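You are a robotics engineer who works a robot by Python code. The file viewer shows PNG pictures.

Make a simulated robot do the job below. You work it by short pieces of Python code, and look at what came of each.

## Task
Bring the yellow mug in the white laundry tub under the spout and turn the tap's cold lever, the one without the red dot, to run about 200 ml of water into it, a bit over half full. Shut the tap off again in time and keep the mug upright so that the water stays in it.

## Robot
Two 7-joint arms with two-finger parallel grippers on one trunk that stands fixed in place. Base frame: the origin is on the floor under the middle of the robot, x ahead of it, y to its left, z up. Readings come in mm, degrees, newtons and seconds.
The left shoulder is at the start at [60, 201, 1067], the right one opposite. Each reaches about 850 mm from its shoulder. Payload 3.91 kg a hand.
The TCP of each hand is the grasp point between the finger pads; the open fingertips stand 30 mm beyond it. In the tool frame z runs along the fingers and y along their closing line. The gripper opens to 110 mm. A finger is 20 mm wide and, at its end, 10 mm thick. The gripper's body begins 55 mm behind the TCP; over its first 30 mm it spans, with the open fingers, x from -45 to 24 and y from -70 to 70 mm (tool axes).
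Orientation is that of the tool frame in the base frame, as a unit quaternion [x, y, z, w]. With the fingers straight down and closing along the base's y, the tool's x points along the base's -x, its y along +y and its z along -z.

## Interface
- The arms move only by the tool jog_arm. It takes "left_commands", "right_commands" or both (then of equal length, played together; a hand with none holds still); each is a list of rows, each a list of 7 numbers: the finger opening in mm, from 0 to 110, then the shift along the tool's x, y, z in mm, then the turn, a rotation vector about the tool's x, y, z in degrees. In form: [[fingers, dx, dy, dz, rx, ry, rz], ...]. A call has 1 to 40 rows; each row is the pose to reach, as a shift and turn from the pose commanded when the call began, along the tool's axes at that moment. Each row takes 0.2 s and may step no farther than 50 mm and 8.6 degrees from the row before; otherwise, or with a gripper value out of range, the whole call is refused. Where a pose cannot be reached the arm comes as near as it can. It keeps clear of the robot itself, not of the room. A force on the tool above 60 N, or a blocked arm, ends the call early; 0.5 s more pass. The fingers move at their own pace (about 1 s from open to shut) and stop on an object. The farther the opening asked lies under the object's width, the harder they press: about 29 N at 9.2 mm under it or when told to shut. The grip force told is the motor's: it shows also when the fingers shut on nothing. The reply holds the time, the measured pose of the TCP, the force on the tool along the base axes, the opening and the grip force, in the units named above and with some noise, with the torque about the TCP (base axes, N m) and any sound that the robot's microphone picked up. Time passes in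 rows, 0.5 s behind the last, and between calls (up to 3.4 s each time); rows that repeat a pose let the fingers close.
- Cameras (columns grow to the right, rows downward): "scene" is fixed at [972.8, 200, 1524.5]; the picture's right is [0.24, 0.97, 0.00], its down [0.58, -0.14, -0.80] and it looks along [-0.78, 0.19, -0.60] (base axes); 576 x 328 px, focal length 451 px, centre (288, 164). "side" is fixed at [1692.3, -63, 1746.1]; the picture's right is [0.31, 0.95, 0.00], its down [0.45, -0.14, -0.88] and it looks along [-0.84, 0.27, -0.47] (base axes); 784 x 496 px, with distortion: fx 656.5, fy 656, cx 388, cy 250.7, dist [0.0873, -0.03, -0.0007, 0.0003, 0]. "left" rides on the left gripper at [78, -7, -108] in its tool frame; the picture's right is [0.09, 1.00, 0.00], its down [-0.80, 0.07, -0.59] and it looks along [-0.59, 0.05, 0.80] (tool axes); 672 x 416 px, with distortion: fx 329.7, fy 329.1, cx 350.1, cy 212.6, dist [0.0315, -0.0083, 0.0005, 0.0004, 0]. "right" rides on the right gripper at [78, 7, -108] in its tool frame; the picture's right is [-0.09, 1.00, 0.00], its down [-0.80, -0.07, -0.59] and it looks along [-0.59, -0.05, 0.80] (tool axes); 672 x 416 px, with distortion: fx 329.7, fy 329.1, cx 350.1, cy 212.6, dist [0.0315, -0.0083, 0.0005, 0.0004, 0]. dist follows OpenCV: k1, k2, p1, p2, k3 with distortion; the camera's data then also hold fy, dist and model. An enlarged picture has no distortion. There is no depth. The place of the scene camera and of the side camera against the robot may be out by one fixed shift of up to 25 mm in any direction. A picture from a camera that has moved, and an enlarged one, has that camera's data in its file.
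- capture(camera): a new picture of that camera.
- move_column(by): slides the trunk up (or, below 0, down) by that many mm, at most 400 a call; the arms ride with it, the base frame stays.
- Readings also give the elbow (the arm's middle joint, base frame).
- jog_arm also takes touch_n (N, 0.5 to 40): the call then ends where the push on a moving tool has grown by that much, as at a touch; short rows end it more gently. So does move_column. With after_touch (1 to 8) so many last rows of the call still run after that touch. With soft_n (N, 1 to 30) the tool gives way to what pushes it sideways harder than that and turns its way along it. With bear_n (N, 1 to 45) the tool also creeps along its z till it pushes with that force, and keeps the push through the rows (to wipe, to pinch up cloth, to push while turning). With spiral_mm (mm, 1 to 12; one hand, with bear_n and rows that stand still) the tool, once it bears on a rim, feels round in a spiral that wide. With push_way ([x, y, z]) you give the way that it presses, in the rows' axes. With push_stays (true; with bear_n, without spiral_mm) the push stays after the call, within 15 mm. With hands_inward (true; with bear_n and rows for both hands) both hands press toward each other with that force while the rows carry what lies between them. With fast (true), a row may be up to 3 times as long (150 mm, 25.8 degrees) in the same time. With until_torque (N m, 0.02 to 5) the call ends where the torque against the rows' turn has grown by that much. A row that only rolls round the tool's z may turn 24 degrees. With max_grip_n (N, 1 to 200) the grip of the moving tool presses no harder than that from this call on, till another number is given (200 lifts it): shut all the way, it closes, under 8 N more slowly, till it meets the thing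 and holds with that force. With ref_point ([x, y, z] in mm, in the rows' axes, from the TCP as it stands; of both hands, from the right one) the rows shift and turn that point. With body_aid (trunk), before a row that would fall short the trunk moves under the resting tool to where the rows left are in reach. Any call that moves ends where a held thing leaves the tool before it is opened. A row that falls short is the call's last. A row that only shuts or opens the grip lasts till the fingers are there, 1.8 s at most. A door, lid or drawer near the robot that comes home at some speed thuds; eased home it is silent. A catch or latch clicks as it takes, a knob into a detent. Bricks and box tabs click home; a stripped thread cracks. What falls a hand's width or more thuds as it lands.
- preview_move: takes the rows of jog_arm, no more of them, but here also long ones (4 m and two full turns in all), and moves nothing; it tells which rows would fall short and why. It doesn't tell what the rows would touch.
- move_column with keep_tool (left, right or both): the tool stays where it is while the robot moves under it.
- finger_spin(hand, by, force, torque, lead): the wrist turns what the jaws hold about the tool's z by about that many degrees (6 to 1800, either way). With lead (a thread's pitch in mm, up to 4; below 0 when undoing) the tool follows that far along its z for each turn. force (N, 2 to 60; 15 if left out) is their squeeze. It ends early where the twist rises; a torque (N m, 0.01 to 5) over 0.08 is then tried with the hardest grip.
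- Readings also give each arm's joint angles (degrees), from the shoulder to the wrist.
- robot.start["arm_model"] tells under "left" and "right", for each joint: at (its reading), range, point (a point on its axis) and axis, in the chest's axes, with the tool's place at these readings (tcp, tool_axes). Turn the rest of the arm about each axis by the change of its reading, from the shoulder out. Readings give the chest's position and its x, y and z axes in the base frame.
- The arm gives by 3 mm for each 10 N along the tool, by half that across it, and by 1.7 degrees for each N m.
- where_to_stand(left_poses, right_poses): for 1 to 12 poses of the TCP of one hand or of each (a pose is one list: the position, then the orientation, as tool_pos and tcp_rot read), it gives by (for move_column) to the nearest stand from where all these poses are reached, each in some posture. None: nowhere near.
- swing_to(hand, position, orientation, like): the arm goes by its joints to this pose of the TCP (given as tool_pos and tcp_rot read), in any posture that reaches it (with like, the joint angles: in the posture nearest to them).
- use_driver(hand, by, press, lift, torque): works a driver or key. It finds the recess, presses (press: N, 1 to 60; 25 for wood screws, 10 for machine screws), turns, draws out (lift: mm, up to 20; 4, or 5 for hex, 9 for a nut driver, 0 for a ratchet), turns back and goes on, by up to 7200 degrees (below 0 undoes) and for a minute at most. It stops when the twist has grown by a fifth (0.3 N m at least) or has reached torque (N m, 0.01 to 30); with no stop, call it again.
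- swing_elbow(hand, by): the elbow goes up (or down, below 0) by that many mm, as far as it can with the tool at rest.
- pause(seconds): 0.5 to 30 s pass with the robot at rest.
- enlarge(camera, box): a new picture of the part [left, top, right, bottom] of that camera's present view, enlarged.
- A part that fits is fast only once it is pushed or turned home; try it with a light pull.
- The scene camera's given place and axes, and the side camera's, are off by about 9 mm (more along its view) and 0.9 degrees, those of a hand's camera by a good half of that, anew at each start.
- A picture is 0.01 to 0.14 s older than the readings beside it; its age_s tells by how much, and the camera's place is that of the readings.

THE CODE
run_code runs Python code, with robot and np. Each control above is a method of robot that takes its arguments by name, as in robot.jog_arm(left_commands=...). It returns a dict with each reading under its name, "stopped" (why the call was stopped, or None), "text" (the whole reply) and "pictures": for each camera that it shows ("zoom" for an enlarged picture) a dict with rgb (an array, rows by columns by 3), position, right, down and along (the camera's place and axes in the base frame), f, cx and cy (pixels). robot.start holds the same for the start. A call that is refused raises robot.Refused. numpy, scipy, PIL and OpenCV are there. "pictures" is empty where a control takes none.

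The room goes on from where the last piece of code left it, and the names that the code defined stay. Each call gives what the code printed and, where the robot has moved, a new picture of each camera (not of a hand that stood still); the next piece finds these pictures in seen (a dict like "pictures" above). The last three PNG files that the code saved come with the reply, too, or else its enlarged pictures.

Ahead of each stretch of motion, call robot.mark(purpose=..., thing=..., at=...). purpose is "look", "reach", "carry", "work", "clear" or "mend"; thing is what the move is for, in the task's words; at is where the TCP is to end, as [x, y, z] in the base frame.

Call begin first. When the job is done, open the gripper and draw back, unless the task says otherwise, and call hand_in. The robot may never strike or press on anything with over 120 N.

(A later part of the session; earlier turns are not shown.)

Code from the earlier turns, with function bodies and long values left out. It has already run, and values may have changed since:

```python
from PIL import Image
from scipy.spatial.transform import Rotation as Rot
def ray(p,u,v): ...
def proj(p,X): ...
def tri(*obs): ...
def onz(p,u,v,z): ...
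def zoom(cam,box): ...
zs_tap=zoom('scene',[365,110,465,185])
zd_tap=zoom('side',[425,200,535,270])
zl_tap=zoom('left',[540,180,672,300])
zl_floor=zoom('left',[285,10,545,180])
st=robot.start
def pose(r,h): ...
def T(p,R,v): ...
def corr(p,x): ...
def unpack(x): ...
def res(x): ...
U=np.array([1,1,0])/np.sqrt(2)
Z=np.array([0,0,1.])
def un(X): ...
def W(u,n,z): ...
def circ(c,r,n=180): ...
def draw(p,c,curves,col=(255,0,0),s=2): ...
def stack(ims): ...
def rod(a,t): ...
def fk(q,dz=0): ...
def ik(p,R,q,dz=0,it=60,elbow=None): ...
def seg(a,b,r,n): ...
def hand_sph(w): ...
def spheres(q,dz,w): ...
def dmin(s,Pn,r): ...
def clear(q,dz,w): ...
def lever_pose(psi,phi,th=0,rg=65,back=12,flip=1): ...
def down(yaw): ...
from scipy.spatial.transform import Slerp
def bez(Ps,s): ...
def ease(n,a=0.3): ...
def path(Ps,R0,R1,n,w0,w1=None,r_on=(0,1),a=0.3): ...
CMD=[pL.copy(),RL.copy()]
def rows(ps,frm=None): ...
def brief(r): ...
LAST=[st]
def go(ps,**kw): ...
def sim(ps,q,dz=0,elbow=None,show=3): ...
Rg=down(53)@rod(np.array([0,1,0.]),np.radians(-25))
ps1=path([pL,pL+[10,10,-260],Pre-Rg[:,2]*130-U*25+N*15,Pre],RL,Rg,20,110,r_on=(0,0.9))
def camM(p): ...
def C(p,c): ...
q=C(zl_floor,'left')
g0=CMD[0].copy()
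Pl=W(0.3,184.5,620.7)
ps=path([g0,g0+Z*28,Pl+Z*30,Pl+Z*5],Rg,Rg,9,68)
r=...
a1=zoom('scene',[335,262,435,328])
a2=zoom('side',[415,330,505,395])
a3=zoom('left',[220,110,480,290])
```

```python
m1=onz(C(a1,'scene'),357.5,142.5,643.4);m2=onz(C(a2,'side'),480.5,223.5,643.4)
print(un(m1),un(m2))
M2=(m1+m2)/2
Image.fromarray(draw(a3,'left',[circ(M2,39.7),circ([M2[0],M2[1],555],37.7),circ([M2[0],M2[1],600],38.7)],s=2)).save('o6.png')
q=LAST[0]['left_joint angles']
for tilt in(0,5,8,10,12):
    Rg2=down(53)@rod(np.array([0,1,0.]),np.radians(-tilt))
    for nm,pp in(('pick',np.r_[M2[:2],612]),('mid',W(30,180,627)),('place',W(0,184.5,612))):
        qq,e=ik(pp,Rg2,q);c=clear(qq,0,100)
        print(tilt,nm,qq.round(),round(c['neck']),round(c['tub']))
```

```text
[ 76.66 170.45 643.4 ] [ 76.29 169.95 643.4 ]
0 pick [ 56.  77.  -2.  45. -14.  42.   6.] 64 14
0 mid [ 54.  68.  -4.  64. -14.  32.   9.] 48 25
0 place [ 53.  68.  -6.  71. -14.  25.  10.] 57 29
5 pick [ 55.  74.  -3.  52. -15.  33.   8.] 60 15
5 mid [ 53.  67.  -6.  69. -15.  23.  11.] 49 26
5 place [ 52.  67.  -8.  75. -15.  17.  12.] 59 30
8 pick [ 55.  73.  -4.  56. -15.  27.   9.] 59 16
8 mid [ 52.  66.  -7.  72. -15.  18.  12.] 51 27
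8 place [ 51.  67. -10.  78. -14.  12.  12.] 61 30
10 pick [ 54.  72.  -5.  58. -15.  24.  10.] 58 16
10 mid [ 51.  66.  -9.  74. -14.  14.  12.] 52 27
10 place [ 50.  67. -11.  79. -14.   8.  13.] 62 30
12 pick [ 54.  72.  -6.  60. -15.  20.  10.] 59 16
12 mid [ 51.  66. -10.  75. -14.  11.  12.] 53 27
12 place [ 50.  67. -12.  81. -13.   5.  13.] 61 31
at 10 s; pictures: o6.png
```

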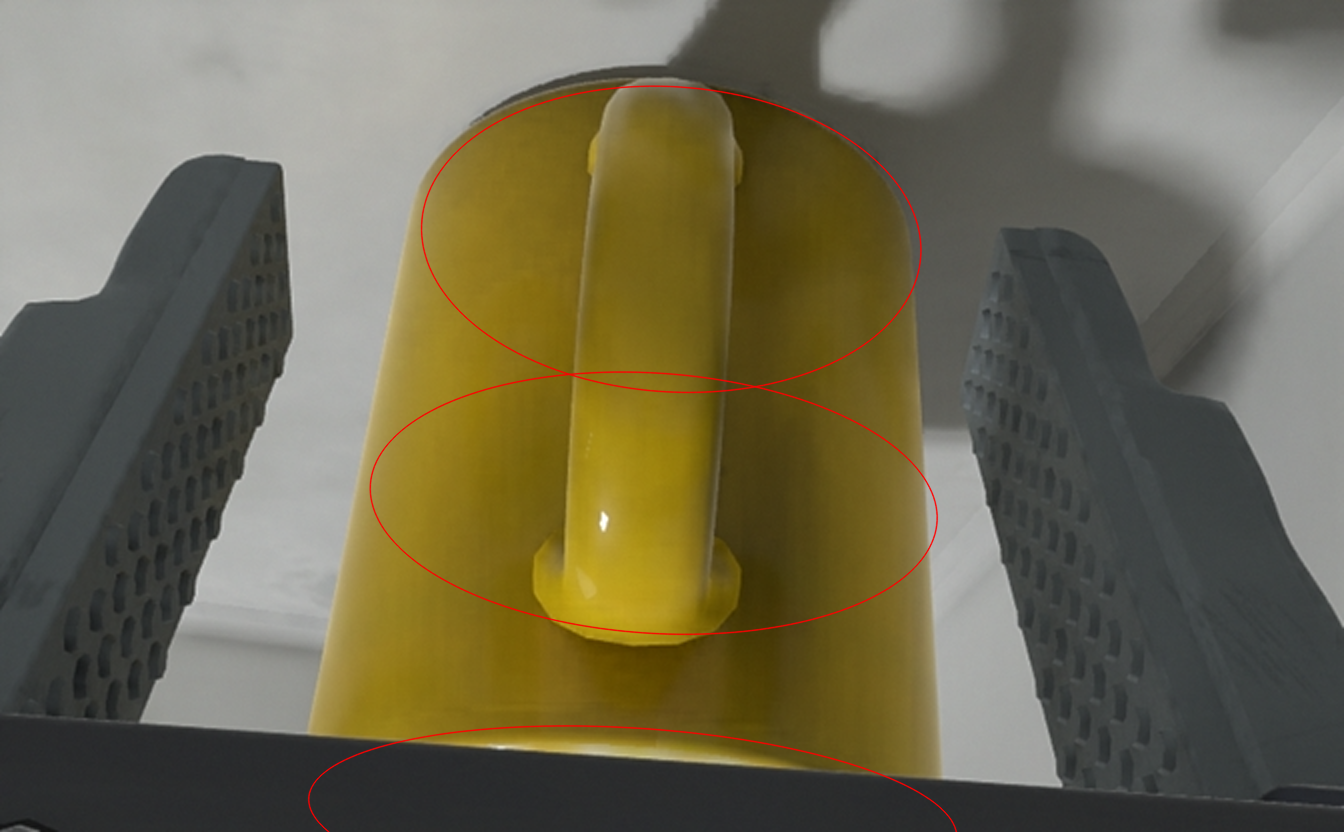

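```python
Rg2=down(53)
G2=W(77.5,170.5,620)
robot.mark(purpose='mend',thing='yellow mug, grip anew after it slipped',at=G2.tolist())
ps=path([CMD[0],G2],CMD[1],Rg2,8,102,r_on=(0,0.9))
sim(ps,LAST[0]['left_joint angles'],show=0)
r=go(ps+[(0,G2,Rg2)])
a1=zoom('scene',[335,252,445,328]);a2=zoom('side',[415,320,515,395])
```

```text
{'neck': 50, 'neckf': 260, 'stream': -49, 'hot': 126, 'cold': 130, 'body': 109, 'wall': 141, 'wallf': 147, 'tub': 15}
t 14.0 stopped None pos [391.3 635.7 619.6] un [ 76.72 171.47 619.6 ] F [0.3, 0.4, 0.4] M [0.0, -0.08, 0.01] w 77.5 gf 28.6
 q [54.6, 74.9, -3.8, 47.2, -11.4, 41.8, 5.4] elbow [248.7, 480.7, 1061.1] chest [1.3, 0.2, 1066.4] err [ 0.14 -1.24 -0.4 ] [-0.15  0.05  0.08]
 > left joints allow a turn about the tool's z of: [190.0, -190.0]
at 14 s; pictures: scene, left, side, 042_zoom.png, 043_zoom.png
```

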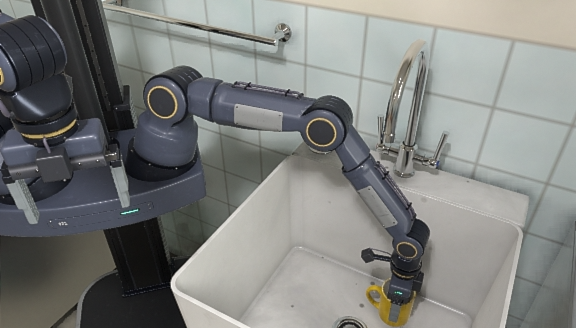

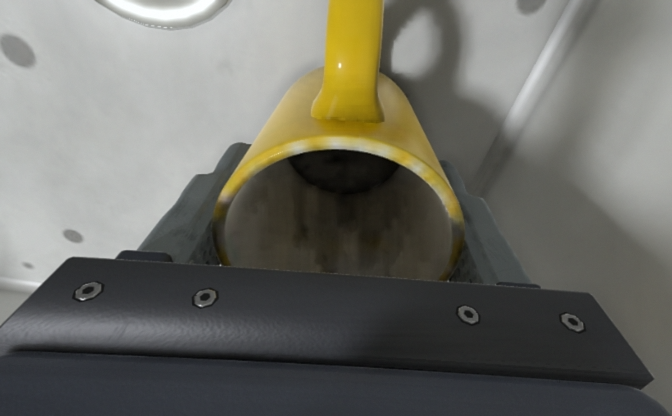

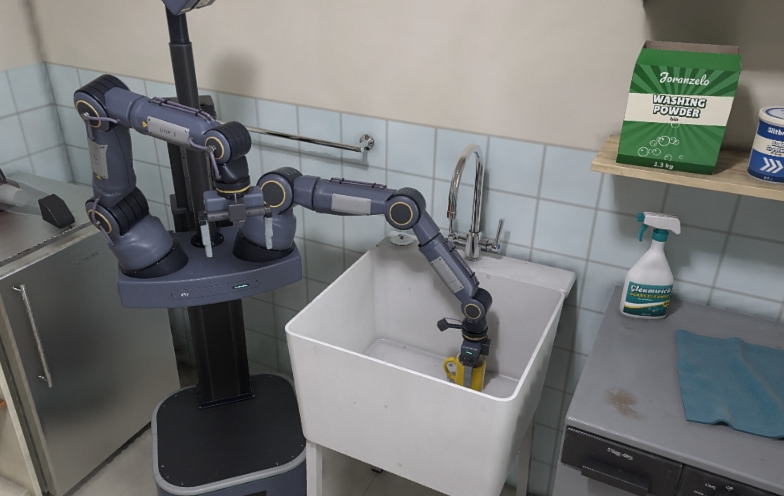

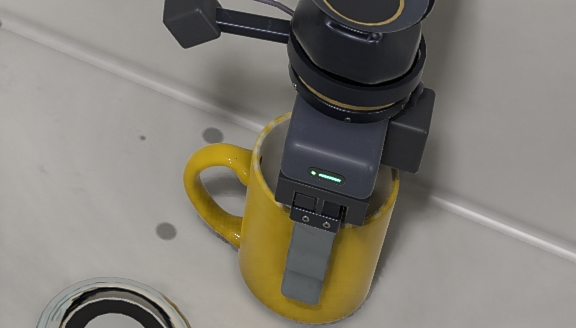

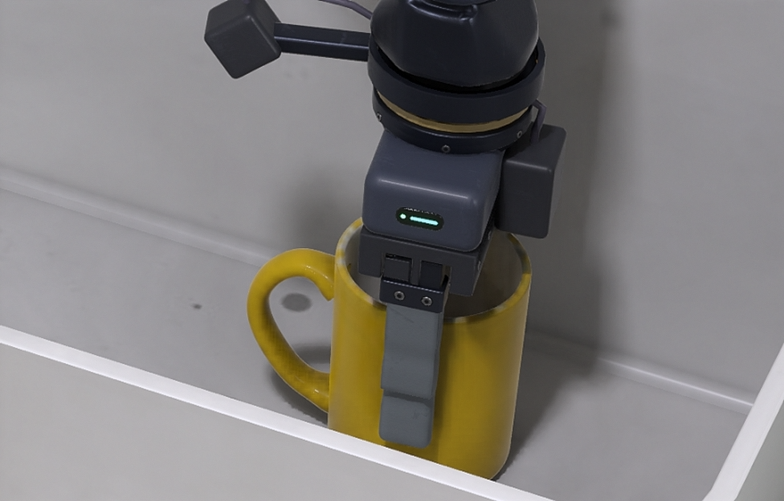

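```python
g0=CMD[0].copy()
Pl=W(2,184,620)
robot.mark(purpose='carry',thing='yellow mug, to under the spout',at=Pl.tolist())
ps=path([g0,g0+Z*20,Pl+Z*20,Pl+Z*4],Rg2,Rg2,10,0)
sim([(78,a,b) for _,a,b in ps],LAST[0]['left_joint angles'],show=0)
r=go(ps)
if not r['stopped']:
    r=go([(0,Pl+Z*k,Rg2) for k in(2,0.5,-1,-2.5)],touch_n=2.5)
```

```text
{'neck': 42, 'neckf': 256, 'stream': -50, 'hot': 127, 'cold': 129, 'body': 109, 'wall': 141, 'wallf': 159, 'tub': 16}
t 16.4 stopped None pos [344.2 571.3 623.5] un [ -2.12 183.71 623.5 ] F [0.6, -0.2, -3.1] M [0.02, -0.01, 0.03] w 77.5 gf 29.1
 q [52.4, 65.8, -6.8, 73.1, -12.3, 25.2, 9.1] elbow [247.8, 475.9, 1113.4] chest [1.3, 0.1, 1066.4] err [-3.12 -2.71 -0.5 ] [-0.1  -0.05  0.08]
 > left joints allow a turn about the tool's z of: [210.0, -210.0]
t 18.2 stopped stopped in row 4 (left hand): the force on the tool changed by as much as was asked; the commanded pose now lies on the row's line, as far along as the tool got pos [347.3 572.2 619.2] un [  0.71 185.26 619.2 ] F [-0.3, 0.0, -2.4] M [-0.02, 0.01, -0.01] w 77.5 gf 29.0
 q [52.6, 66.8, -6.8, 72.0, -12.2, 25.4, 9.0] elbow [249.7, 481.0, 1105.9] chest [1.2, 0.1, 1066.4] err [0. 0. 0.] [0. 0. 0.]
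 > left joints allow a turn about the tool's z of: [210.0, -210.0]
 > stopped in row 4 (left hand): the force on the tool changed by as much as was asked; the commanded pose now lies on the row's line, as far along as the tool got
at 18 s; pictures: scene, left, side
```

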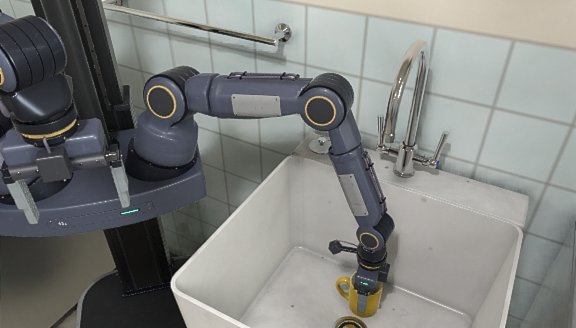

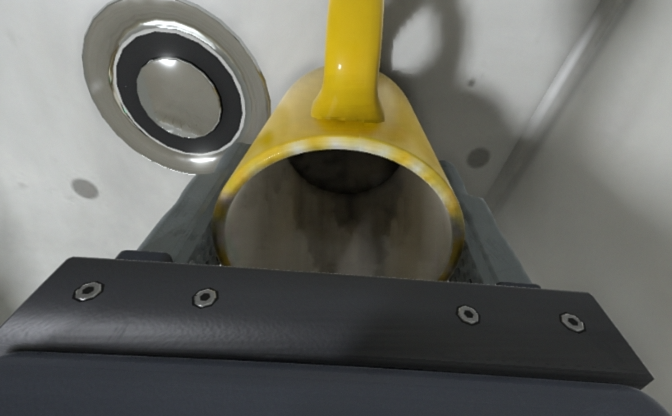

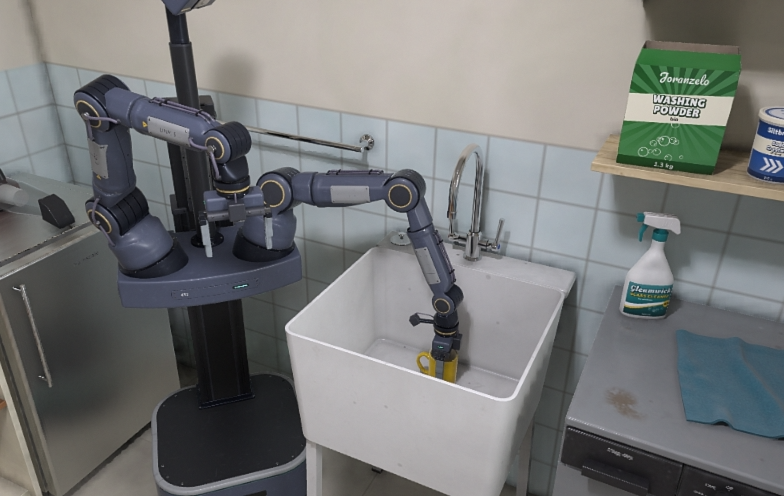

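```python
qc=np.array(LAST[0]['left_joint angles'])
pG,RG_=lever_pose(12,10,back=15)
qG,e=ik(pG,RG_,[23,85,-103,52,8,71,-93])
print(un(pG),qG,e)
p0=CMD[0].copy()
for A,yaw,tilt in((W(-30,260,760),35,35),(W(-40,240,740),40,30),(W(-40,215,720),48,28)):
    RA=down(yaw)@rod(np.array([0,1,0.]),np.radians(-tilt))
    psA=path([p0,p0+Z*60-U*15,p0+Z*110-U*35,A],CMD[1],RA,9,104)
    qA=sim(psA,qc,show=0)
    # finger clearance to the mug
    mc=[]
    for w,p,R in psA:
        h,nf=hand_sph(w);X=un(h[:,:3]@R.T+p)
        dr=np.maximum(0,np.hypot(X[:,0]-1,X[:,1]-185)-40);dzz=np.maximum(0,X[:,2]-644)
        mc.append(round((np.hypot(dr,dzz)-h[:,3]).min()))
    print('mug',mc,qA.round())
    for back in(90,130,170):
        pB=pG-RG_[:,2]*back
        qB=qG
        for k in np.linspace(0,1,10): qB,e=ik(pG+(pB-pG)*k,RG_,qB)
        mn={};tr=[]
        for k in np.linspace(0,1,21):
            q=qA+(qB-qA)*k;c=clear(q,0,50)
            for kk in c: mn[kk]=min(mn.get(kk,1e9),round(c[kk]))
            tr.append(un(fk(q)[0]).round())
        print(' ',back,qB.round(),fk(qB)[2][3].round(),mn,tr[5],tr[10],tr[15],tr[20])
```

```text
[ 75.76  14.45 977.15] [  23.17   85.37 -102.95   51.81    7.69   70.93  -93.43] 0.013889662696116667
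{'neck': 52, 'neckf': 200, 'stream': -48, 'hot': 128, 'cold': 154, 'body': 112, 'wall': 155, 'wallf': 160, 'tub': 30}
mug [9, 10, 9, 19, 38, 58, 74, 84, 87] [ 35.  46. -19. 116. -12. -30.   1.]
  90 [  19.   85. -104.   44.    7.   84.  -93.] [ 380.  312. 1056.] {'neck': -6, 'neckf': 25, 'stream': -34, 'hot': -2, 'cold': -7, 'body': -17, 'wall': 39, 'wallf': -11, 'tub': -32} [-12. 102. 729.] [ 16.  -4. 793.] [ 61.  -5. 902.] [ 94. 101. 993.]
  130 [  18.   85. -104.   37.    7.   90.  -92.] [ 381.  309. 1059.] {'neck': -4, 'neckf': 40, 'stream': -36, 'hot': 8, 'cold': 4, 'body': -1, 'wall': 49, 'wallf': 2, 'tub': -30} [ -3. 102. 732.] [ 32.   4. 802.] [ 78.  16. 913.] [ 102.  140. 1000.]
  170 [  19.   84. -104.   28.    7.   99.  -92.] [ 379.  315. 1061.] {'neck': -10, 'neckf': 57, 'stream': -36, 'hot': 18, 'cold': 8, 'body': -2, 'wall': 53, 'wallf': 10, 'tub': -26} [ 10. 100. 737.] [ 53.   8. 815.] [ 99.  37. 929.] [ 111.  178. 1007.]
{'neck': 52, 'neckf': 201, 'stream': -48, 'hot': 129, 'cold': 154, 'body': 113, 'wall': 156, 'wallf': 161, 'tub': 30}
mug [9, 9, 11, 14, 28, 44, 58, 65, 66] [ 35.  48. -21. 114. -11. -26.   5.]
  90 [  19.   85. -104.   44.    7.   84.  -93.] [ 380.  312. 1056.] {'neck': -3, 'neckf': 25, 'stream': -33, 'hot': -2, 'cold': -10, 'body': -19, 'wall': 36, 'wallf': -13, 'tub': -32} [-21.  88. 723.] [ 12.  -8. 793.] [ 59.  -4. 902.] [ 94. 101. 993.]
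  130 [  18.   85. -104.   37.    7.   90.  -92.] [ 381.  309. 1059.] {'neck': -1, 'neckf': 39, 'stream': -35, 'hot': 8, 'cold': 0, 'body': -1, 'wall': 45, 'wallf': 0, 'tub': -32} [-12.  89. 726.] [ 27.  -0. 802.] [ 76.  18. 914.] [ 102.  140. 1000.]
  170 [  19.   84. -104.   28.    7.   99.  -92.] [ 379.  315. 1061.] {'neck': -8, 'neckf': 56, 'stream': -35, 'hot': 18, 'cold': 7, 'body': 1, 'wall': 50, 'wallf': 7, 'tub': -30} [  1.  87. 732.] [ 48.   4. 815.] [ 97.  39. 929.] [ 111.  178. 1007.]
{'neck': 52, 'neckf': 204, 'stream': -49, 'hot': 133, 'cold': 155, 'body': 114, 'wall': 156, 'wallf': 161, 'tub': 30}
mug [9, 9, 11, 11, 20, 33, 45, 47, 46] [ 35.  52. -23. 111.  -8. -24.  11.]
  90 [  19.   85. -104.   44.    7.   84.  -93.] [ 380.  312. 1056.] {'neck': -1, 'neckf': 28, 'stream': -34, 'hot': -1, 'cold': -8, 'body': -14, 'wall': 34, 'wallf': -14, 'tub': -32} [-21.  74. 716.] [ 14. -11. 791.] [ 61.  -3. 900.] [ 94. 101. 993.]
  130 [  18.   85. -104.   37.    7.   90.  -92.] [ 381.  309. 1059.] {'neck': 3, 'neckf': 42, 'stream': -34, 'hot': 11, 'cold': 1, 'body': -1, 'wall': 42, 'wallf': -1, 'tub': -32} [-12.  75. 719.] [ 30.  -3. 799.] [ 78.  20. 911.] [ 102.  140. 1000.]
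  170 [  19.   84. -104.   28.    7.   99.  -92.] [ 379.  315. 1061.] {'neck': -3, 'neckf': 60, 'stream': -37, 'hot': 20, 'cold': 7, 'body': 2, 'wall': 47, 'wallf': 7, 'tub': -32} [  1.  74. 724.] [ 51.   3. 811.] [ 99.  41. 926.] [ 111.  178. 1007.]
at 18 s; pictures: none, as the robot has not moved
```

```python
def mugclear(ps):
    mc=[]
    for w,p,R in ps:
        h,nf=hand_sph(w);X=un(h[:,:3]@R.T+p)
        dr=np.maximum(0,np.hypot(X[:,0]-1,X[:,1]-185)-40);dzz=np.maximum(0,X[:,2]-644)
        mc.append(round((np.hypot(dr,dzz)-h[:,3]).min()))
    return mc
from scipy.interpolate import PchipInterpolator, CubicSpline
def ori(yaw,tilt): return down(yaw)@rod(np.array([0,1,0.]),np.radians(-tilt))
def spline(keys,n,a=0.2):
    P=np.array([k[0] for k in keys]);R0=keys[0][1]
    V=np.array([Rot.from_matrix(R0.T@k[1]).as_rotvec() for k in keys])
    Y=np.hstack([P,V*250]);d=np.r_[0,np.cumsum(np.linalg.norm(np.diff(Y,axis=0),axis=1))]
    cs=CubicSpline(d/d[-1],Y,bc_type='natural')
    return [(cs(k)[:3],R0@Rot.from_rotvec(cs(k)[3:]/250).as_matrix()) for k in ease(n,a)]
keys=[(p0,CMD[1]),(W(-15,190,690),ori(48,16)),(W(-5,225,790),ori(22,38)),(W(50,215,900),ori(-15,65)),(pG-RG_[:,2]*130-Z*15,RG_)]
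pp=spline(keys,22)
ps=[(104 if un(p)[2]<720 else 40,p,R) for p,R in pp]
print(mugclear(ps))
qe=sim(ps,qc,show=2);print(fk(qe)[2][3])
print(robot.preview_move(left_commands=rows(ps))['text'])
```

```text
[9, 11, 16, 47, 83, 118, 152, 188, 197, 214, 239, 271, 292, 299, 304, 308, 311, 314, 320, 327, 316, 311]
0 [ -1. 185. 627.] [ 52.  65.  -7.  75. -13.  22.   9.] 0.0 {'neck': 52, 'neckf': 260, 'tub': 31, 'stream': -47}
2 [-14. 189. 684.] [ 47.  54. -13.  95. -15.   1.  11.] 0.0 {'neck': 62, 'neckf': 216, 'tub': 38, 'stream': -22}
4 [-14. 213. 757.] [ 46.  44. -13. 109. -25. -19.   4.] 0.0 {'neck': 88, 'neckf': 203, 'tub': 59, 'stream': -8}
6 [  8. 229. 823.] [ 69.  37.   9. 109. -67. -27.  13.] 0.0 {'neck': 100, 'neckf': 174, 'tub': 52, 'stream': -14}
8 [ 40. 220. 883.] [  78.   39.   13.   94. -107.  -49.   37.] 0.0 {'neck': 31, 'neckf': 136, 'tub': 5, 'stream': -13}
10 [ 67. 204. 929.] [  76.   40.   11.   77. -121.  -65.   49.] 0.0 {'neck': -30, 'neckf': 97, 'tub': 14, 'stream': -2}
12 [ 85. 190. 959.] [  68.   37.    4.   68. -135.  -68.   64.] 0.0 {'neck': -14, 'neckf': 70, 'tub': 77, 'stream': 12}
14 [ 96. 176. 976.] [  53.   35.   -8.   60. -158.  -69.   85.] 0.0 {'neck': -34, 'neckf': 55, 'tub': 133, 'stream': 17}
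16 [101. 162. 984.] [  25.   47.  -52.   48. -163.  -81.   95.] 0.0 {'neck': 8, 'neckf': 59, 'tub': 119, 'stream': 26}
18 [102. 149. 985.] [  19.   71.  -88.   36. -163.  -92.   93.] 0.0 {'neck': 44, 'neckf': 76, 'tub': 113, 'stream': 43}
20 [102. 141. 985.] [  19.   87. -110.   36. -163.  -92.   87.] 0.0 {'neck': 60, 'neckf': 87, 'tub': 114, 'stream': 43}
21 [102. 140. 985.] [  20.   89. -113.   37. -163.  -91.   86.] 0.0 {'neck': 61, 'neckf': 88, 'tub': 115, 'stream': 42}
{'neck': -35, 'neckf': 55, 'stream': -47, 'hot': 3, 'cold': 24, 'body': 14, 'wall': 24, 'wallf': 150, 'tub': -3}
[ 379.01  309.85 1032.34]
every row is in reach
at 18 s; pictures: scene, side
```

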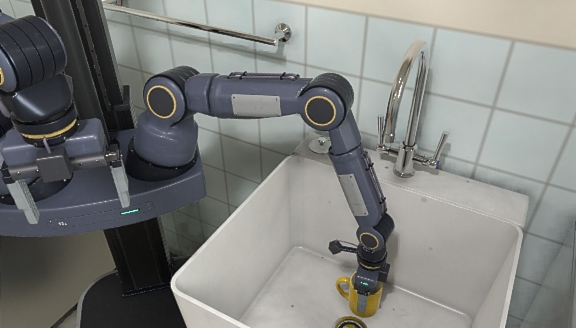

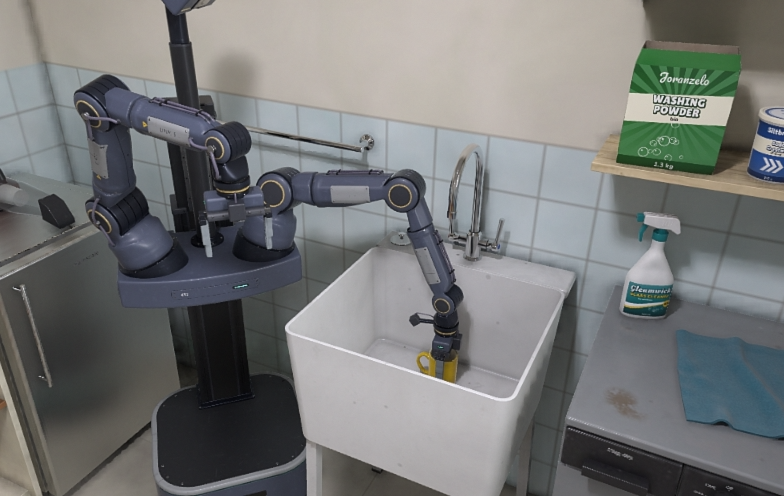

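```python
import itertools
QB={}
for back,du in((70,0),(100,0),(100,20),(130,0),(130,20)):
    pB=pG-RG_[:,2]*back+U*du
    qB=qG
    for k in np.linspace(0,1,10): qB,e=ik(pG+(pB-pG)*k,RG_,qB)
    if e<1: QB[(back,du)]=(pB,qB)
out=[]
for u,n,z,yaw in itertools.product((0,50),(300,350,400),(740,800),(40,15)):
    keys=[(p0,CMD[1]),(W(-22,192,690),ori(50,8)),(W(u,n,z),ori(yaw,0))]
    psA=[(104 if un(p)[2]<705 else 40,p,R) for p,R in spline(keys,11)]
    q=qc;mA=1e9
    for w,p,R in psA:
        q,e=ik(p,R,q);mA=min(mA,clear(q,0,w)['neck'])
    for key,(pB,qB) in QB.items():
        mn={}
        for k in np.linspace(0,1,13):
            c=clear(q+(qB-q)*k,0,40)
            for kk in ('neck','neckf','tub','cold'): mn[kk]=min(mn.get(kk,1e9),round(c[kk]))
        out.append((min(mn.values()),(u,n,z,yaw),key,round(mA),mn,q.round()))
out.sort(key=lambda a:-a[0])
for o in out[:25]: print(o)
print({k:v[1].round() for k,v in QB.items()})
```

```text
(20, (50, 400, 800, 40), (130, 0), 50, {'neck': 39, 'neckf': 79, 'tub': 20, 'cold': 77}, array([ 23.,  55., -11.,  68., -11.,  49.,  18.]))
(18, (50, 400, 800, 40), (130, 20), 50, {'neck': 46, 'neckf': 95, 'tub': 18, 'cold': 80}, array([ 23.,  55., -11.,  68., -11.,  49.,  18.]))
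(15, (0, 400, 800, 40), (130, 20), 50, {'neck': 35, 'neckf': 95, 'tub': 15, 'cold': 66}, array([ 19.,  50., -14.,  81., -11.,  41.,  21.]))
(13, (50, 400, 740, 40), (130, 20), 50, {'neck': 59, 'neckf': 95, 'tub': 13, 'cold': 82}, array([ 25.,  63., -11.,  64., -11.,  44.,  18.]))
(11, (50, 400, 740, 40), (130, 0), 50, {'neck': 50, 'neckf': 79, 'tub': 11, 'cold': 81}, array([ 25.,  63., -11.,  64., -11.,  44.,  18.]))
(9, (0, 400, 800, 40), (130, 0), 50, {'neck': 27, 'neckf': 79, 'tub': 9, 'cold': 63}, array([ 19.,  50., -14.,  81., -11.,  41.,  21.]))
(7, (50, 400, 800, 15), (130, 0), 50, {'neck': 50, 'neckf': 79, 'tub': 7, 'cold': 69}, array([ 27.,  55.,  -4.,  68., -19.,  49.,  -2.]))
(4, (0, 400, 740, 40), (130, 0), 50, {'neck': 40, 'neckf': 79, 'tub': 4, 'cold': 68}, array([ 21.,  58., -14.,  78., -11.,  35.,  21.]))
(4, (50, 400, 800, 15), (130, 20), 50, {'neck': 48, 'neckf': 95, 'tub': 4, 'cold': 71}, array([ 27.,  55.,  -4.,  68., -19.,  49.,  -2.]))
(3, (0, 400, 800, 15), (130, 20), 50, {'neck': 37, 'neckf': 84, 'tub': 3, 'cold': 55}, array([ 23.,  50.,  -6.,  81., -20.,  42.,   2.]))
(3, (50, 400, 740, 15), (130, 0), 50, {'neck': 52, 'neckf': 79, 'tub': 3, 'cold': 75}, array([ 29.,  62.,  -4.,  64., -20.,  45.,  -2.]))
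(3, (50, 400, 740, 15), (130, 20), 50, {'neck': 59, 'neckf': 95, 'tub': 3, 'cold': 73}, array([ 29.,  62.,  -4.,  64., -20.,  45.,  -2.]))
(2, (50, 400, 800, 40), (100, 0), 50, {'neck': 41, 'neckf': 76, 'tub': 2, 'cold': 57}, array([ 23.,  55., -11.,  68., -11.,  49.,  18.]))
(1, (50, 400, 800, 40), (100, 20), 50, {'neck': 49, 'neckf': 87, 'tub': 1, 'cold': 59}, array([ 23.,  55., -11.,  68., -11.,  49.,  18.]))
(-1, (0, 400, 740, 40), (130, 20), 50, {'neck': 50, 'neckf': 95, 'tub': -1, 'cold': 71}, array([ 21.,  58., -14.,  78., -11.,  35.,  21.]))
(-1, (0, 400, 800, 40), (100, 20), 50, {'neck': 41, 'neckf': 78, 'tub': -1, 'cold': 50}, array([ 19.,  50., -14.,  81., -11.,  41.,  21.]))
(-2, (0, 400, 800, 15), (130, 0), 50, {'neck': 40, 'neckf': 78, 'tub': -2, 'cold': 54}, array([ 23.,  50.,  -6.,  81., -20.,  42.,   2.]))
(-3, (0, 400, 800, 40), (100, 0), 50, {'neck': 33, 'neckf': 67, 'tub': -3, 'cold': 44}, array([ 19.,  50., -14.,  81., -11.,  41.,  21.]))
(-3, (50, 400, 740, 40), (100, 20), 50, {'neck': 61, 'neckf': 91, 'tub': -3, 'cold': 61}, array([ 25.,  63., -11.,  64., -11.,  44.,  18.]))
(-5, (50, 350, 800, 40), (130, 20), 44, {'neck': 27, 'neckf': 89, 'tub': -5, 'cold': 57}, array([ 28.,  52., -10.,  71., -12.,  47.,  14.]))
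(-5, (50, 400, 740, 40), (100, 0), 50, {'neck': 46, 'neckf': 79, 'tub': -5, 'cold': 61}, array([ 25.,  63., -11.,  64., -11.,  44.,  18.]))
(-6, (0, 350, 740, 40), (130, 0), 50, {'neck': 43, 'neckf': 76, 'tub': -6, 'cold': 46}, array([ 27.,  55., -12.,  82., -13.,  33.,  17.]))
(-6, (0, 350, 740, 40), (130, 20), 50, {'neck': 27, 'neckf': 83, 'tub': -6, 'cold': 47}, array([ 27.,  55., -12.,  82., -13.,  33.,  17.]))
(-6, (0, 350, 800, 40), (100, 0), 50, {'neck': 26, 'neckf': 53, 'tub': -6, 'cold': 22}, array([ 25.,  47., -12.,  85., -13.,  39.,  17.]))
(-6, (0, 350, 800, 40), (130, 0), 50, {'neck': 29, 'neckf': 69, 'tub': -6, 'cold': 39}, array([ 25.,  47., -12.,  85., -13.,  39.,  17.]))
{(70, 0): array([  19.,   85., -104.,   46.,    7.,   81.,  -93.]), (100, 0): array([  18.,   85., -104.,   42.,    7.,   85.,  -93.]), (100, 20): array([  24.,   84., -104.,   31.,    7.,   91.,  -92.]), (130, 0): array([  18.,   85., -104.,   37.,    7.,   90.,  -92.]), (130, 20): array([  24.,   84., -104.,   24.,    7.,   97.,  -92.])}
at 18 s; pictures: none, as the robot has not moved
```

```python
print(sim(ps1,st['left_joint angles'],show=0))
def wr(wu,wn,wz,R): return (W(wu,wn,wz)+R[:,2]*205,R)
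sl=Slerp([0,1],Rot.from_matrix([ori(50,8),RG_]))
print(un(pG-RG_[:,2]*205))
out=[]
for (wu,wn,wz),k2,back in itertools.product(((20,300,960),(0,330,960),(40,340,980)),(0.15,0.3,0.45),(90,)):
    keys=[(p0,CMD[1]),(W(-18,190,688),ori(50,8)),wr(wu,wn,wz,sl(k2).as_matrix()),wr(105,345,1020,sl(0.78).as_matrix()),(pG-RG_[:,2]*back,RG_)]
    ps=[(104 if un(p)[2]<705 else 40,p,R) for p,R in spline(keys,24)]
    print((wu,wn,wz),k2,min(mugclear(ps)),end=' ')
    qe=sim(ps,qc,show=0);print('    ',qe.round(),fk(qe)[2][3].round())
```

```text
{'neck': 43, 'neckf': 104, 'stream': -36, 'hot': 123, 'cold': 147, 'body': 96, 'wall': 97, 'wallf': 144, 'tub': 19}
[ 46.05  57.05 -15.21  84.89 -11.8   -2.26  12.5 ]
[ 117.73  211.92 1012.75]
(20, 300, 960) 0.15 7 {'neck': 31, 'neckf': 77, 'stream': -49, 'hot': 132, 'cold': 69, 'body': 92, 'wall': 154, 'wallf': 112, 'tub': 30}
     [ 29.  62. -30.  44. -63.  97. -69.] [ 324.  391. 1165.]
(20, 300, 960) 0.3 9 {'neck': 31, 'neckf': 77, 'stream': -49, 'hot': 133, 'cold': 69, 'body': 94, 'wall': 156, 'wallf': 112, 'tub': 30}
     [ 29.  62. -30.  44. -63.  96. -69.] [ 324.  390. 1165.]
(20, 300, 960) 0.45 8 {'neck': 30, 'neckf': 77, 'stream': -50, 'hot': 134, 'cold': 69, 'body': 94, 'wall': 156, 'wallf': 112, 'tub': 31}
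     [ 28.  63. -31.  44. -62.  96. -69.] [ 325.  389. 1164.]
(0, 330, 960) 0.15 7 {'neck': 31, 'neckf': 77, 'stream': -49, 'hot': 132, 'cold': 69, 'body': 92, 'wall': 154, 'wallf': 112, 'tub': 29}
     [ 28.  63. -31.  44. -62.  96. -69.] [ 325.  389. 1164.]
(0, 330, 960) 0.3 9 {'neck': 31, 'neckf': 78, 'stream': -49, 'hot': 133, 'cold': 69, 'body': 93, 'wall': 155, 'wallf': 112, 'tub': 30}
     [ 28.  63. -31.  44. -62.  96. -69.] [ 325.  389. 1164.]
(0, 330, 960) 0.45 9 {'neck': 32, 'neckf': 78, 'stream': -50, 'hot': 134, 'cold': 69, 'body': 94, 'wall': 156, 'wallf': 112, 'tub': 30}
     [ 28.  63. -32.  44. -61.  96. -69.] [ 326.  388. 1164.]
(40, 340, 980) 0.15 7 {'neck': 30, 'neckf': 77, 'stream': -49, 'hot': 132, 'cold': 69, 'body': 91, 'wall': 154, 'wallf': 112, 'tub': 30}
     [ 28.  63. -31.  44. -62.  96. -69.] [ 324.  390. 1165.]
(40, 340, 980) 0.3 8 {'neck': 31, 'neckf': 77, 'stream': -49, 'hot': 133, 'cold': 69, 'body': 92, 'wall': 155, 'wallf': 112, 'tub': 30}
     [ 28.  63. -31.  44. -63.  96. -69.] [ 324.  390. 1165.]
(40, 340, 980) 0.45 9 {'neck': 31, 'neckf': 77, 'stream': -50, 'hot': 133, 'cold': 69, 'body': 94, 'wall': 156, 'wallf': 112, 'tub': 30}
     [ 28.  63. -31.  44. -62.  96. -69.] [ 324.  390. 1165.]
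at 18 s; pictures: none, as the robot has not moved
```

```python
keys=[(p0,CMD[1]),(W(-24,190,688),ori(50,10)),wr(10,310,955,sl(0.3).as_matrix()),wr(105,350,1020,sl(0.78).as_matrix()),(pG-RG_[:,2]*110,RG_)]
psP=[(104 if un(p)[2]<705 else 40,p,R) for p,R in spline(keys,24)]
q=qc
for i,(w,p,R) in enumerate(psP):
    q,e=ik(p,R,q);c=clear(q,0,w)
    s=f"{i} {un(p).round()} {q.round()} neck {c['neck']:.0f} tub {c['tub']:.0f}"
    if i>=8:
      for key in((100,0),(130,0)):
        pB,qB=QB[key];mn={};dev=0
        for k in np.linspace(0,1,15):
            qq=q+(qB-q)*k;c=clear(qq,0,40);dev=max(dev,np.linalg.norm(fk(qq)[0]-(p+(pB-p)*k)))
            for kk in ('neck','tub','cold'): mn[kk]=min(mn.get(kk,1e9),round(c[kk]))
        s+=f" | {key[0]} {list(mn.values())} dev {dev:.0f}"
    print(s)
```

```text
0 [ -1. 185. 624.] [ 52.  66.  -7.  74. -12.  24.   9.] neck 52 tub 30
1 [ -7. 185. 639.] [ 52.  63.  -8.  79. -13.  19.  10.] neck 52 tub 31
2 [-15. 186. 661.] [ 50.  58.  -9.  87. -14.  12.  10.] neck 54 tub 33
3 [-23. 189. 686.] [ 48.  54. -12.  93. -14.   8.  11.] neck 58 tub 39
4 [-30. 198. 707.] [ 43.  51. -15.  97. -15.   8.  11.] neck 59 tub 50
5 [-34. 209. 723.] [ 38.  49. -18.  97. -16.  14.  11.] neck 56 tub 65
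6 [-36. 223. 737.] [ 33.  49. -20.  94. -17.  24.  11.] neck 55 tub 84
7 [-36. 236. 749.] [ 30.  51. -20.  89. -19.  36.   9.] neck 58 tub 104
8 [-35. 246. 761.] [ 27.  53. -20.  84. -20.  48.   7.] neck 69 tub 123 | 100 [25, -11, 7] dev 121 | 130 [27, -11, 21] dev 125
9 [-32. 252. 775.] [ 26.  55. -19.  78. -22.  59.   3.] neck 79 tub 137 | 100 [37, -10, 19] dev 108 | 130 [31, -6, 34] dev 111
10 [-28. 252. 792.] [ 25.  57. -20.  73. -24.  68.  -1.] neck 89 tub 139 | 100 [34, -6, 29] dev 97 | 130 [28, -6, 45] dev 99
11 [-23. 249. 811.] [ 24.  58. -20.  69. -26.  76.  -6.] neck 96 tub 136 | 100 [31, -6, 37] dev 87 | 130 [25, 5, 53] dev 89
12 [-16. 243. 831.] [ 23.  59. -21.  66. -28.  82. -11.] neck 99 tub 130 | 100 [28, 3, 42] dev 80 | 130 [24, 16, 59] dev 81
13 [ -9. 233. 851.] [ 23.  59. -21.  63. -31.  87. -16.] neck 80 tub 122 | 100 [25, 14, 45] dev 73 | 130 [22, 25, 63] dev 74
14 [  0. 221. 872.] [ 23.  59. -22.  60. -34.  91. -22.] neck 63 tub 111 | 100 [23, 21, 47] dev 68 | 130 [20, 33, 65] dev 68
15 [ 10. 208. 893.] [ 23.  59. -23.  58. -38.  94. -28.] neck 48 tub 102 | 100 [20, 31, 48] dev 63 | 130 [20, 42, 65] dev 63
16 [ 21. 194. 912.] [ 23.  59. -24.  56. -41.  97. -34.] neck 38 tub 96 | 100 [20, 41, 49] dev 59 | 130 [21, 51, 66] dev 58
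17 [ 34. 180. 931.] [ 23.  60. -26.  53. -45.  99. -41.] neck 35 tub 93 | 100 [25, 51, 49] dev 55 | 130 [26, 61, 65] dev 54
18 [ 48. 165. 948.] [ 24.  61. -27.  50. -49. 100. -48.] neck 41 tub 95 | 100 [34, 61, 49] dev 51 | 130 [36, 71, 65] dev 50
19 [ 63. 152. 963.] [ 25.  62. -28.  47. -53. 100. -55.] neck 51 tub 100 | 100 [46, 71, 49] dev 48 | 130 [48, 81, 64] dev 46
20 [ 77. 139. 977.] [ 26.  63. -30.  45. -56. 100. -61.] neck 54 tub 107 | 100 [46, 80, 49] dev 45 | 130 [48, 89, 63] dev 43
21 [ 88. 129. 987.] [ 26.  63. -31.  42. -59.  99. -66.] neck 49 tub 114 | 100 [46, 86, 49] dev 43 | 130 [48, 96, 62] dev 41
22 [ 96. 123. 994.] [ 27.  64. -31.  41. -61.  99. -69.] neck 47 tub 119 | 100 [46, 90, 49] dev 42 | 130 [47, 100, 62] dev 39
23 [ 98. 120. 996.] [ 27.  64. -32.  41. -61.  98. -70.] neck 47 tub 121 | 100 [46, 92, 49] dev 41 | 130 [47, 102, 62] dev 39
at 18 s; pictures: none, as the robot has not moved
```

```python
out=[]
for u,n,z,k in itertools.product((35,55),(200,240,280),(890,930),(0.4,0.55,0.7)):
    keys=[(p0,CMD[1]),(W(-20,194,688),ori(50,9)),(W(-12,245,765),sl(0.12).as_matrix()),(W(u,n,z),sl(k).as_matrix())]
    psA=[(104 if un(p)[2]<705 else 40,p,R) for p,R in spline(keys,15)]
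    q=qc;mA=1e9;ee=0
    for w,p,R in psA:
        q,e=ik(p,R,q);mA=min(mA,clear(q,0,w)['neck']);ee=max(ee,e)
    pB,qB=QB[(100,0)];mn={}
    for kk in np.linspace(0,1,13):
        c=clear(q+(qB-q)*kk,0,40)
        for j in ('neck','tub','cold'): mn[j]=min(mn.get(j,1e9),round(c[j]))
    out.append((min(min(mn.values()),round(mA)),(u,n,z,k),round(mA),mn,q.round(),round(ee,1),min(mugclear(psA))))
out.sort(key=lambda a:-a[0])
for o in out[:14]: print(o)
```

```text
(42, (35, 280, 890, 0.7), 42, {'neck': 46, 'tub': 54, 'cold': 75}, array([ 21.,  69., -20.,  41., -38., 106., -29.]), np.float64(0.0), 9)
(42, (35, 280, 930, 0.7), 42, {'neck': 46, 'tub': 64, 'cold': 74}, array([ 19.,  64., -20.,  42., -39., 108., -31.]), np.float64(0.0), 9)
(42, (55, 240, 890, 0.7), 42, {'neck': 46, 'tub': 45, 'cold': 73}, array([ 25.,  69., -21.,  36., -39., 105., -34.]), np.float64(0.0), 9)
(42, (55, 240, 930, 0.7), 42, {'neck': 46, 'tub': 57, 'cold': 72}, array([ 24.,  65., -21.,  38., -40., 107., -36.]), np.float64(0.0), 9)
(42, (55, 280, 890, 0.7), 42, {'neck': 46, 'tub': 58, 'cold': 78}, array([ 23.,  73., -21.,  29., -38., 110., -34.]), np.float64(0.0), 9)
(42, (55, 280, 930, 0.7), 42, {'neck': 46, 'tub': 67, 'cold': 78}, array([ 21.,  69., -21.,  31., -39., 112., -36.]), np.float64(0.0), 9)
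(41, (35, 240, 890, 0.7), 42, {'neck': 46, 'tub': 41, 'cold': 66}, array([ 23.,  65., -21.,  46., -39., 101., -30.]), np.float64(0.0), 9)
(41, (55, 280, 890, 0.55), 41, {'neck': 46, 'tub': 47, 'cold': 74}, array([ 24.,  65., -18.,  38., -30., 101., -20.]), np.float64(0.0), 9)
(41, (55, 280, 930, 0.55), 41, {'neck': 46, 'tub': 57, 'cold': 74}, array([ 23.,  62., -18.,  38., -31., 105., -21.]), np.float64(0.0), 9)
(40, (55, 200, 930, 0.7), 42, {'neck': 40, 'tub': 48, 'cold': 61}, array([ 26.,  62., -22.,  42., -41., 103., -38.]), np.float64(0.0), 9)
(38, (35, 280, 890, 0.55), 41, {'neck': 38, 'tub': 41, 'cold': 67}, array([ 22.,  61., -18.,  47., -30.,  97., -17.]), np.float64(0.0), 9)
(37, (35, 240, 930, 0.7), 42, {'neck': 37, 'tub': 55, 'cold': 65}, array([ 22.,  61., -21.,  47., -40., 104., -32.]), np.float64(0.0), 9)
(34, (55, 240, 890, 0.55), 41, {'neck': 42, 'tub': 34, 'cold': 65}, array([ 27.,  62., -19.,  42., -31.,  97., -22.]), np.float64(0.0), 9)
(32, (55, 200, 890, 0.7), 42, {'neck': 46, 'tub': 32, 'cold': 62}, array([ 28.,  66., -22.,  41., -40., 101., -36.]), np.float64(0.0), 9)
at 18 s; pictures: none, as the robot has not moved
```

```python
A=W(50,238,915)
keys=[(p0,CMD[1]),(W(-24,193,688),ori(50,10)),(W(-18,243,760),sl(0.12).as_matrix()),(A,sl(0.7).as_matrix())]
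psA=[(104,p0,CMD[1])]+[(104 if un(p)[2]<715 else 40,p,R) for p,R in spline(keys,19)]
print(mugclear(psA));sim(psA,qc,show=0)
robot.mark(purpose='clear',thing='yellow mug, left under the spout',at=A.tolist())
r=go(psA)
a1=zoom('scene',[315,262,415,328]);a2=zoom('side',[400,330,490,395])
```

```text
[9, 9, 9, 12, 19, 39, 61, 82, 102, 121, 139, 156, 170, 182, 195, 208, 221, 233, 241, 244]
{'neck': 44, 'neckf': 144, 'stream': -52, 'hot': 133, 'cold': 155, 'body': 114, 'wall': 156, 'wallf': 161, 'tub': 30}
t 23.1 stopped None pos [420.9 570.9 914.6] un [ 51.83 238.22 914.6 ] F [-0.4, 0.2, -0.8] M [0.03, 0.01, 0.02] w 39.9 gf 0.0
 q [23.2, 65.1, -22.6, 40.3, -38.1, 104.6, -34.9] elbow [342.9, 362.7, 1160.2] chest [1.6, -0.4, 1066.4] err [ 1.45  1.14 -0.4 ] [-0.02 -0.17 -0.02]
 > left joints allow a turn about the tool's z of: [140.0, -220.0]
at 23 s; pictures: scene, left, side, 051_zoom.png, 052_zoom.png
```

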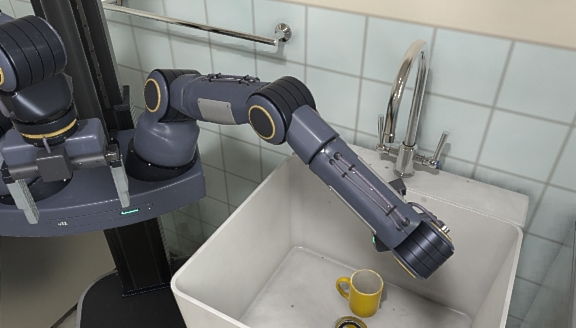

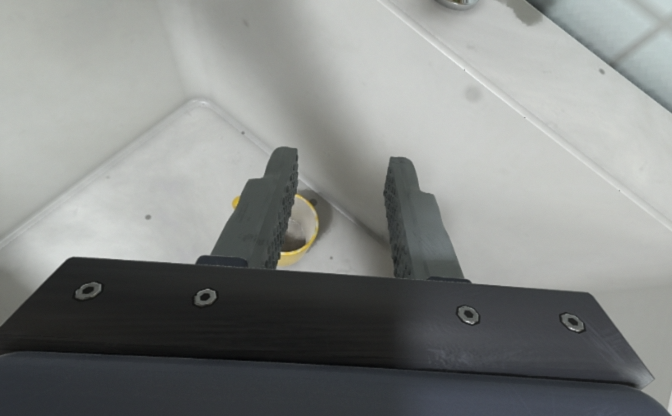

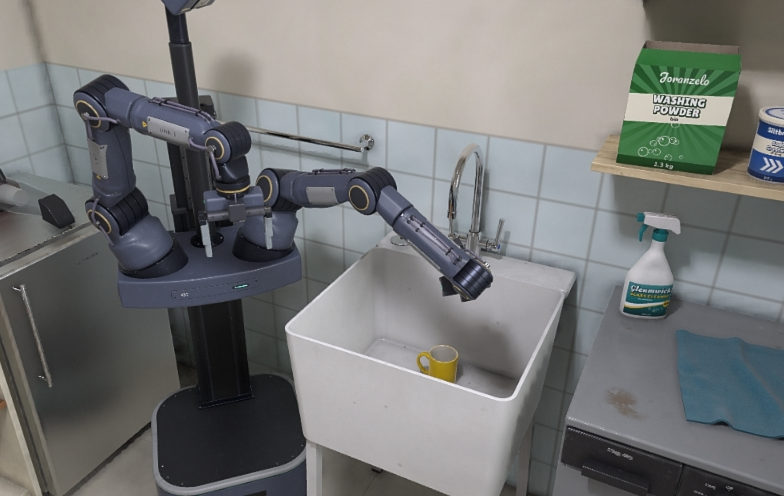

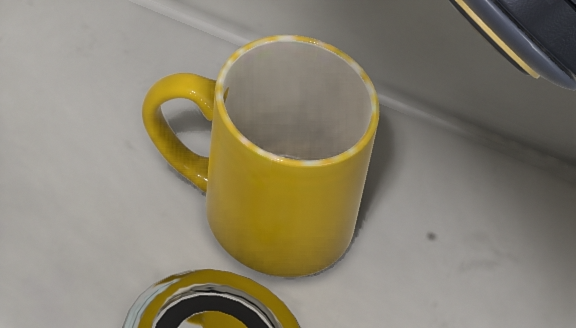

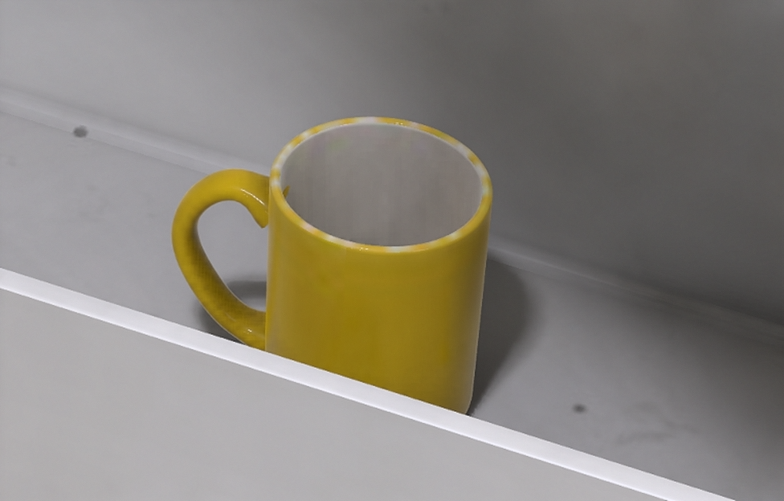

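```python
m1=onz(C(a1,'scene'),297.5,101,643.4);m2=onz(C(a2,'side'),381,184.5,643.4)
print(un(m1),un(m2));M3=(m1+m2)/2
pB,qB=QB[(100,0)]
q=np.array(LAST[0]['left_joint angles']);mn={}
for kk in np.linspace(0,1,15):
    c=clear(q+(qB-q)*kk,0,40)
    for j in ('neck','tub','cold'): mn[j]=min(mn.get(j,1e9),round(c[j]))
print(mn)
if np.linalg.norm(un(M3)[:2]-[2,190])<10 and min(mn.values())>35:
    robot.mark(purpose='reach',thing="tap's cold lever",at=pG.tolist())
    r=robot.swing_to(hand='left',position=pB.tolist(),orientation=Rot.from_matrix(RG_).as_quat().tolist(),like=qB.tolist())
    CMD[:]=[pB.copy(),RG_.copy()];LAST[0]=r;brief(r)
```

```text
[  0.66 184.48 643.4 ] [ -0.16 183.88 643.4 ]
{'neck': 46, 'tub': 53, 'cold': 71}
t 26.3 stopped None pos [363.9 691.9 995. ] un [ 97.09 112.36 995.  ] F [-0.3, -0.7, -0.9] M [-0.04, 0.01, -0.02] w 39.9 gf 0.1
 q [17.7, 83.5, -99.3, 42.8, 2.2, 85.0, -91.0] elbow [380.9, 312.1, 1067.5] chest [2.9, 2.4, 1066.8] err [ 1.72 -0.51  0.49] [-0.09  0.06  0.01]
at 26 s; pictures: scene, left, side
```

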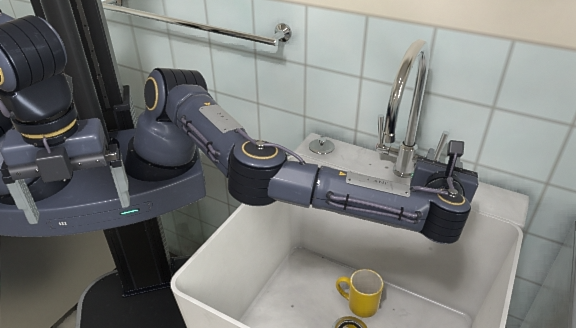

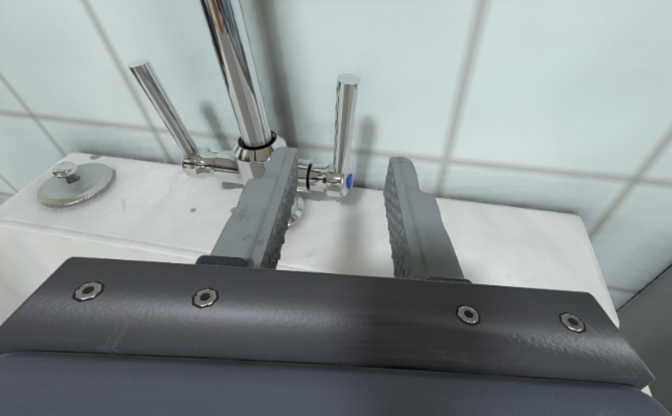

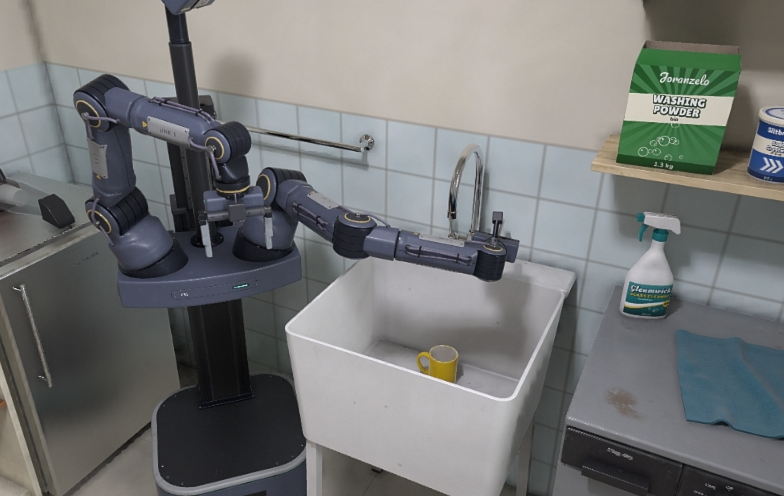

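```python
b1=zoom('left',[260,60,440,210]);b2=zoom('left',[100,50,280,190])
cur=[np.array([W(-74,0,910),W(74,0,910)]),np.array([W(65,0,910),W(75,0,994)]),circ(W(75,0,994),7),np.array([W(-65,0,910),W(-75,0,994)]),circ(W(-75,0,994),7)]
Image.fromarray(draw(b1,'left',cur,s=2)).save('o7.png')
Image.fromarray(draw(b2,'left',cur,s=2)).save('o8.png')
```

```text
at 26 s; pictures: o7.png, o8.png
```

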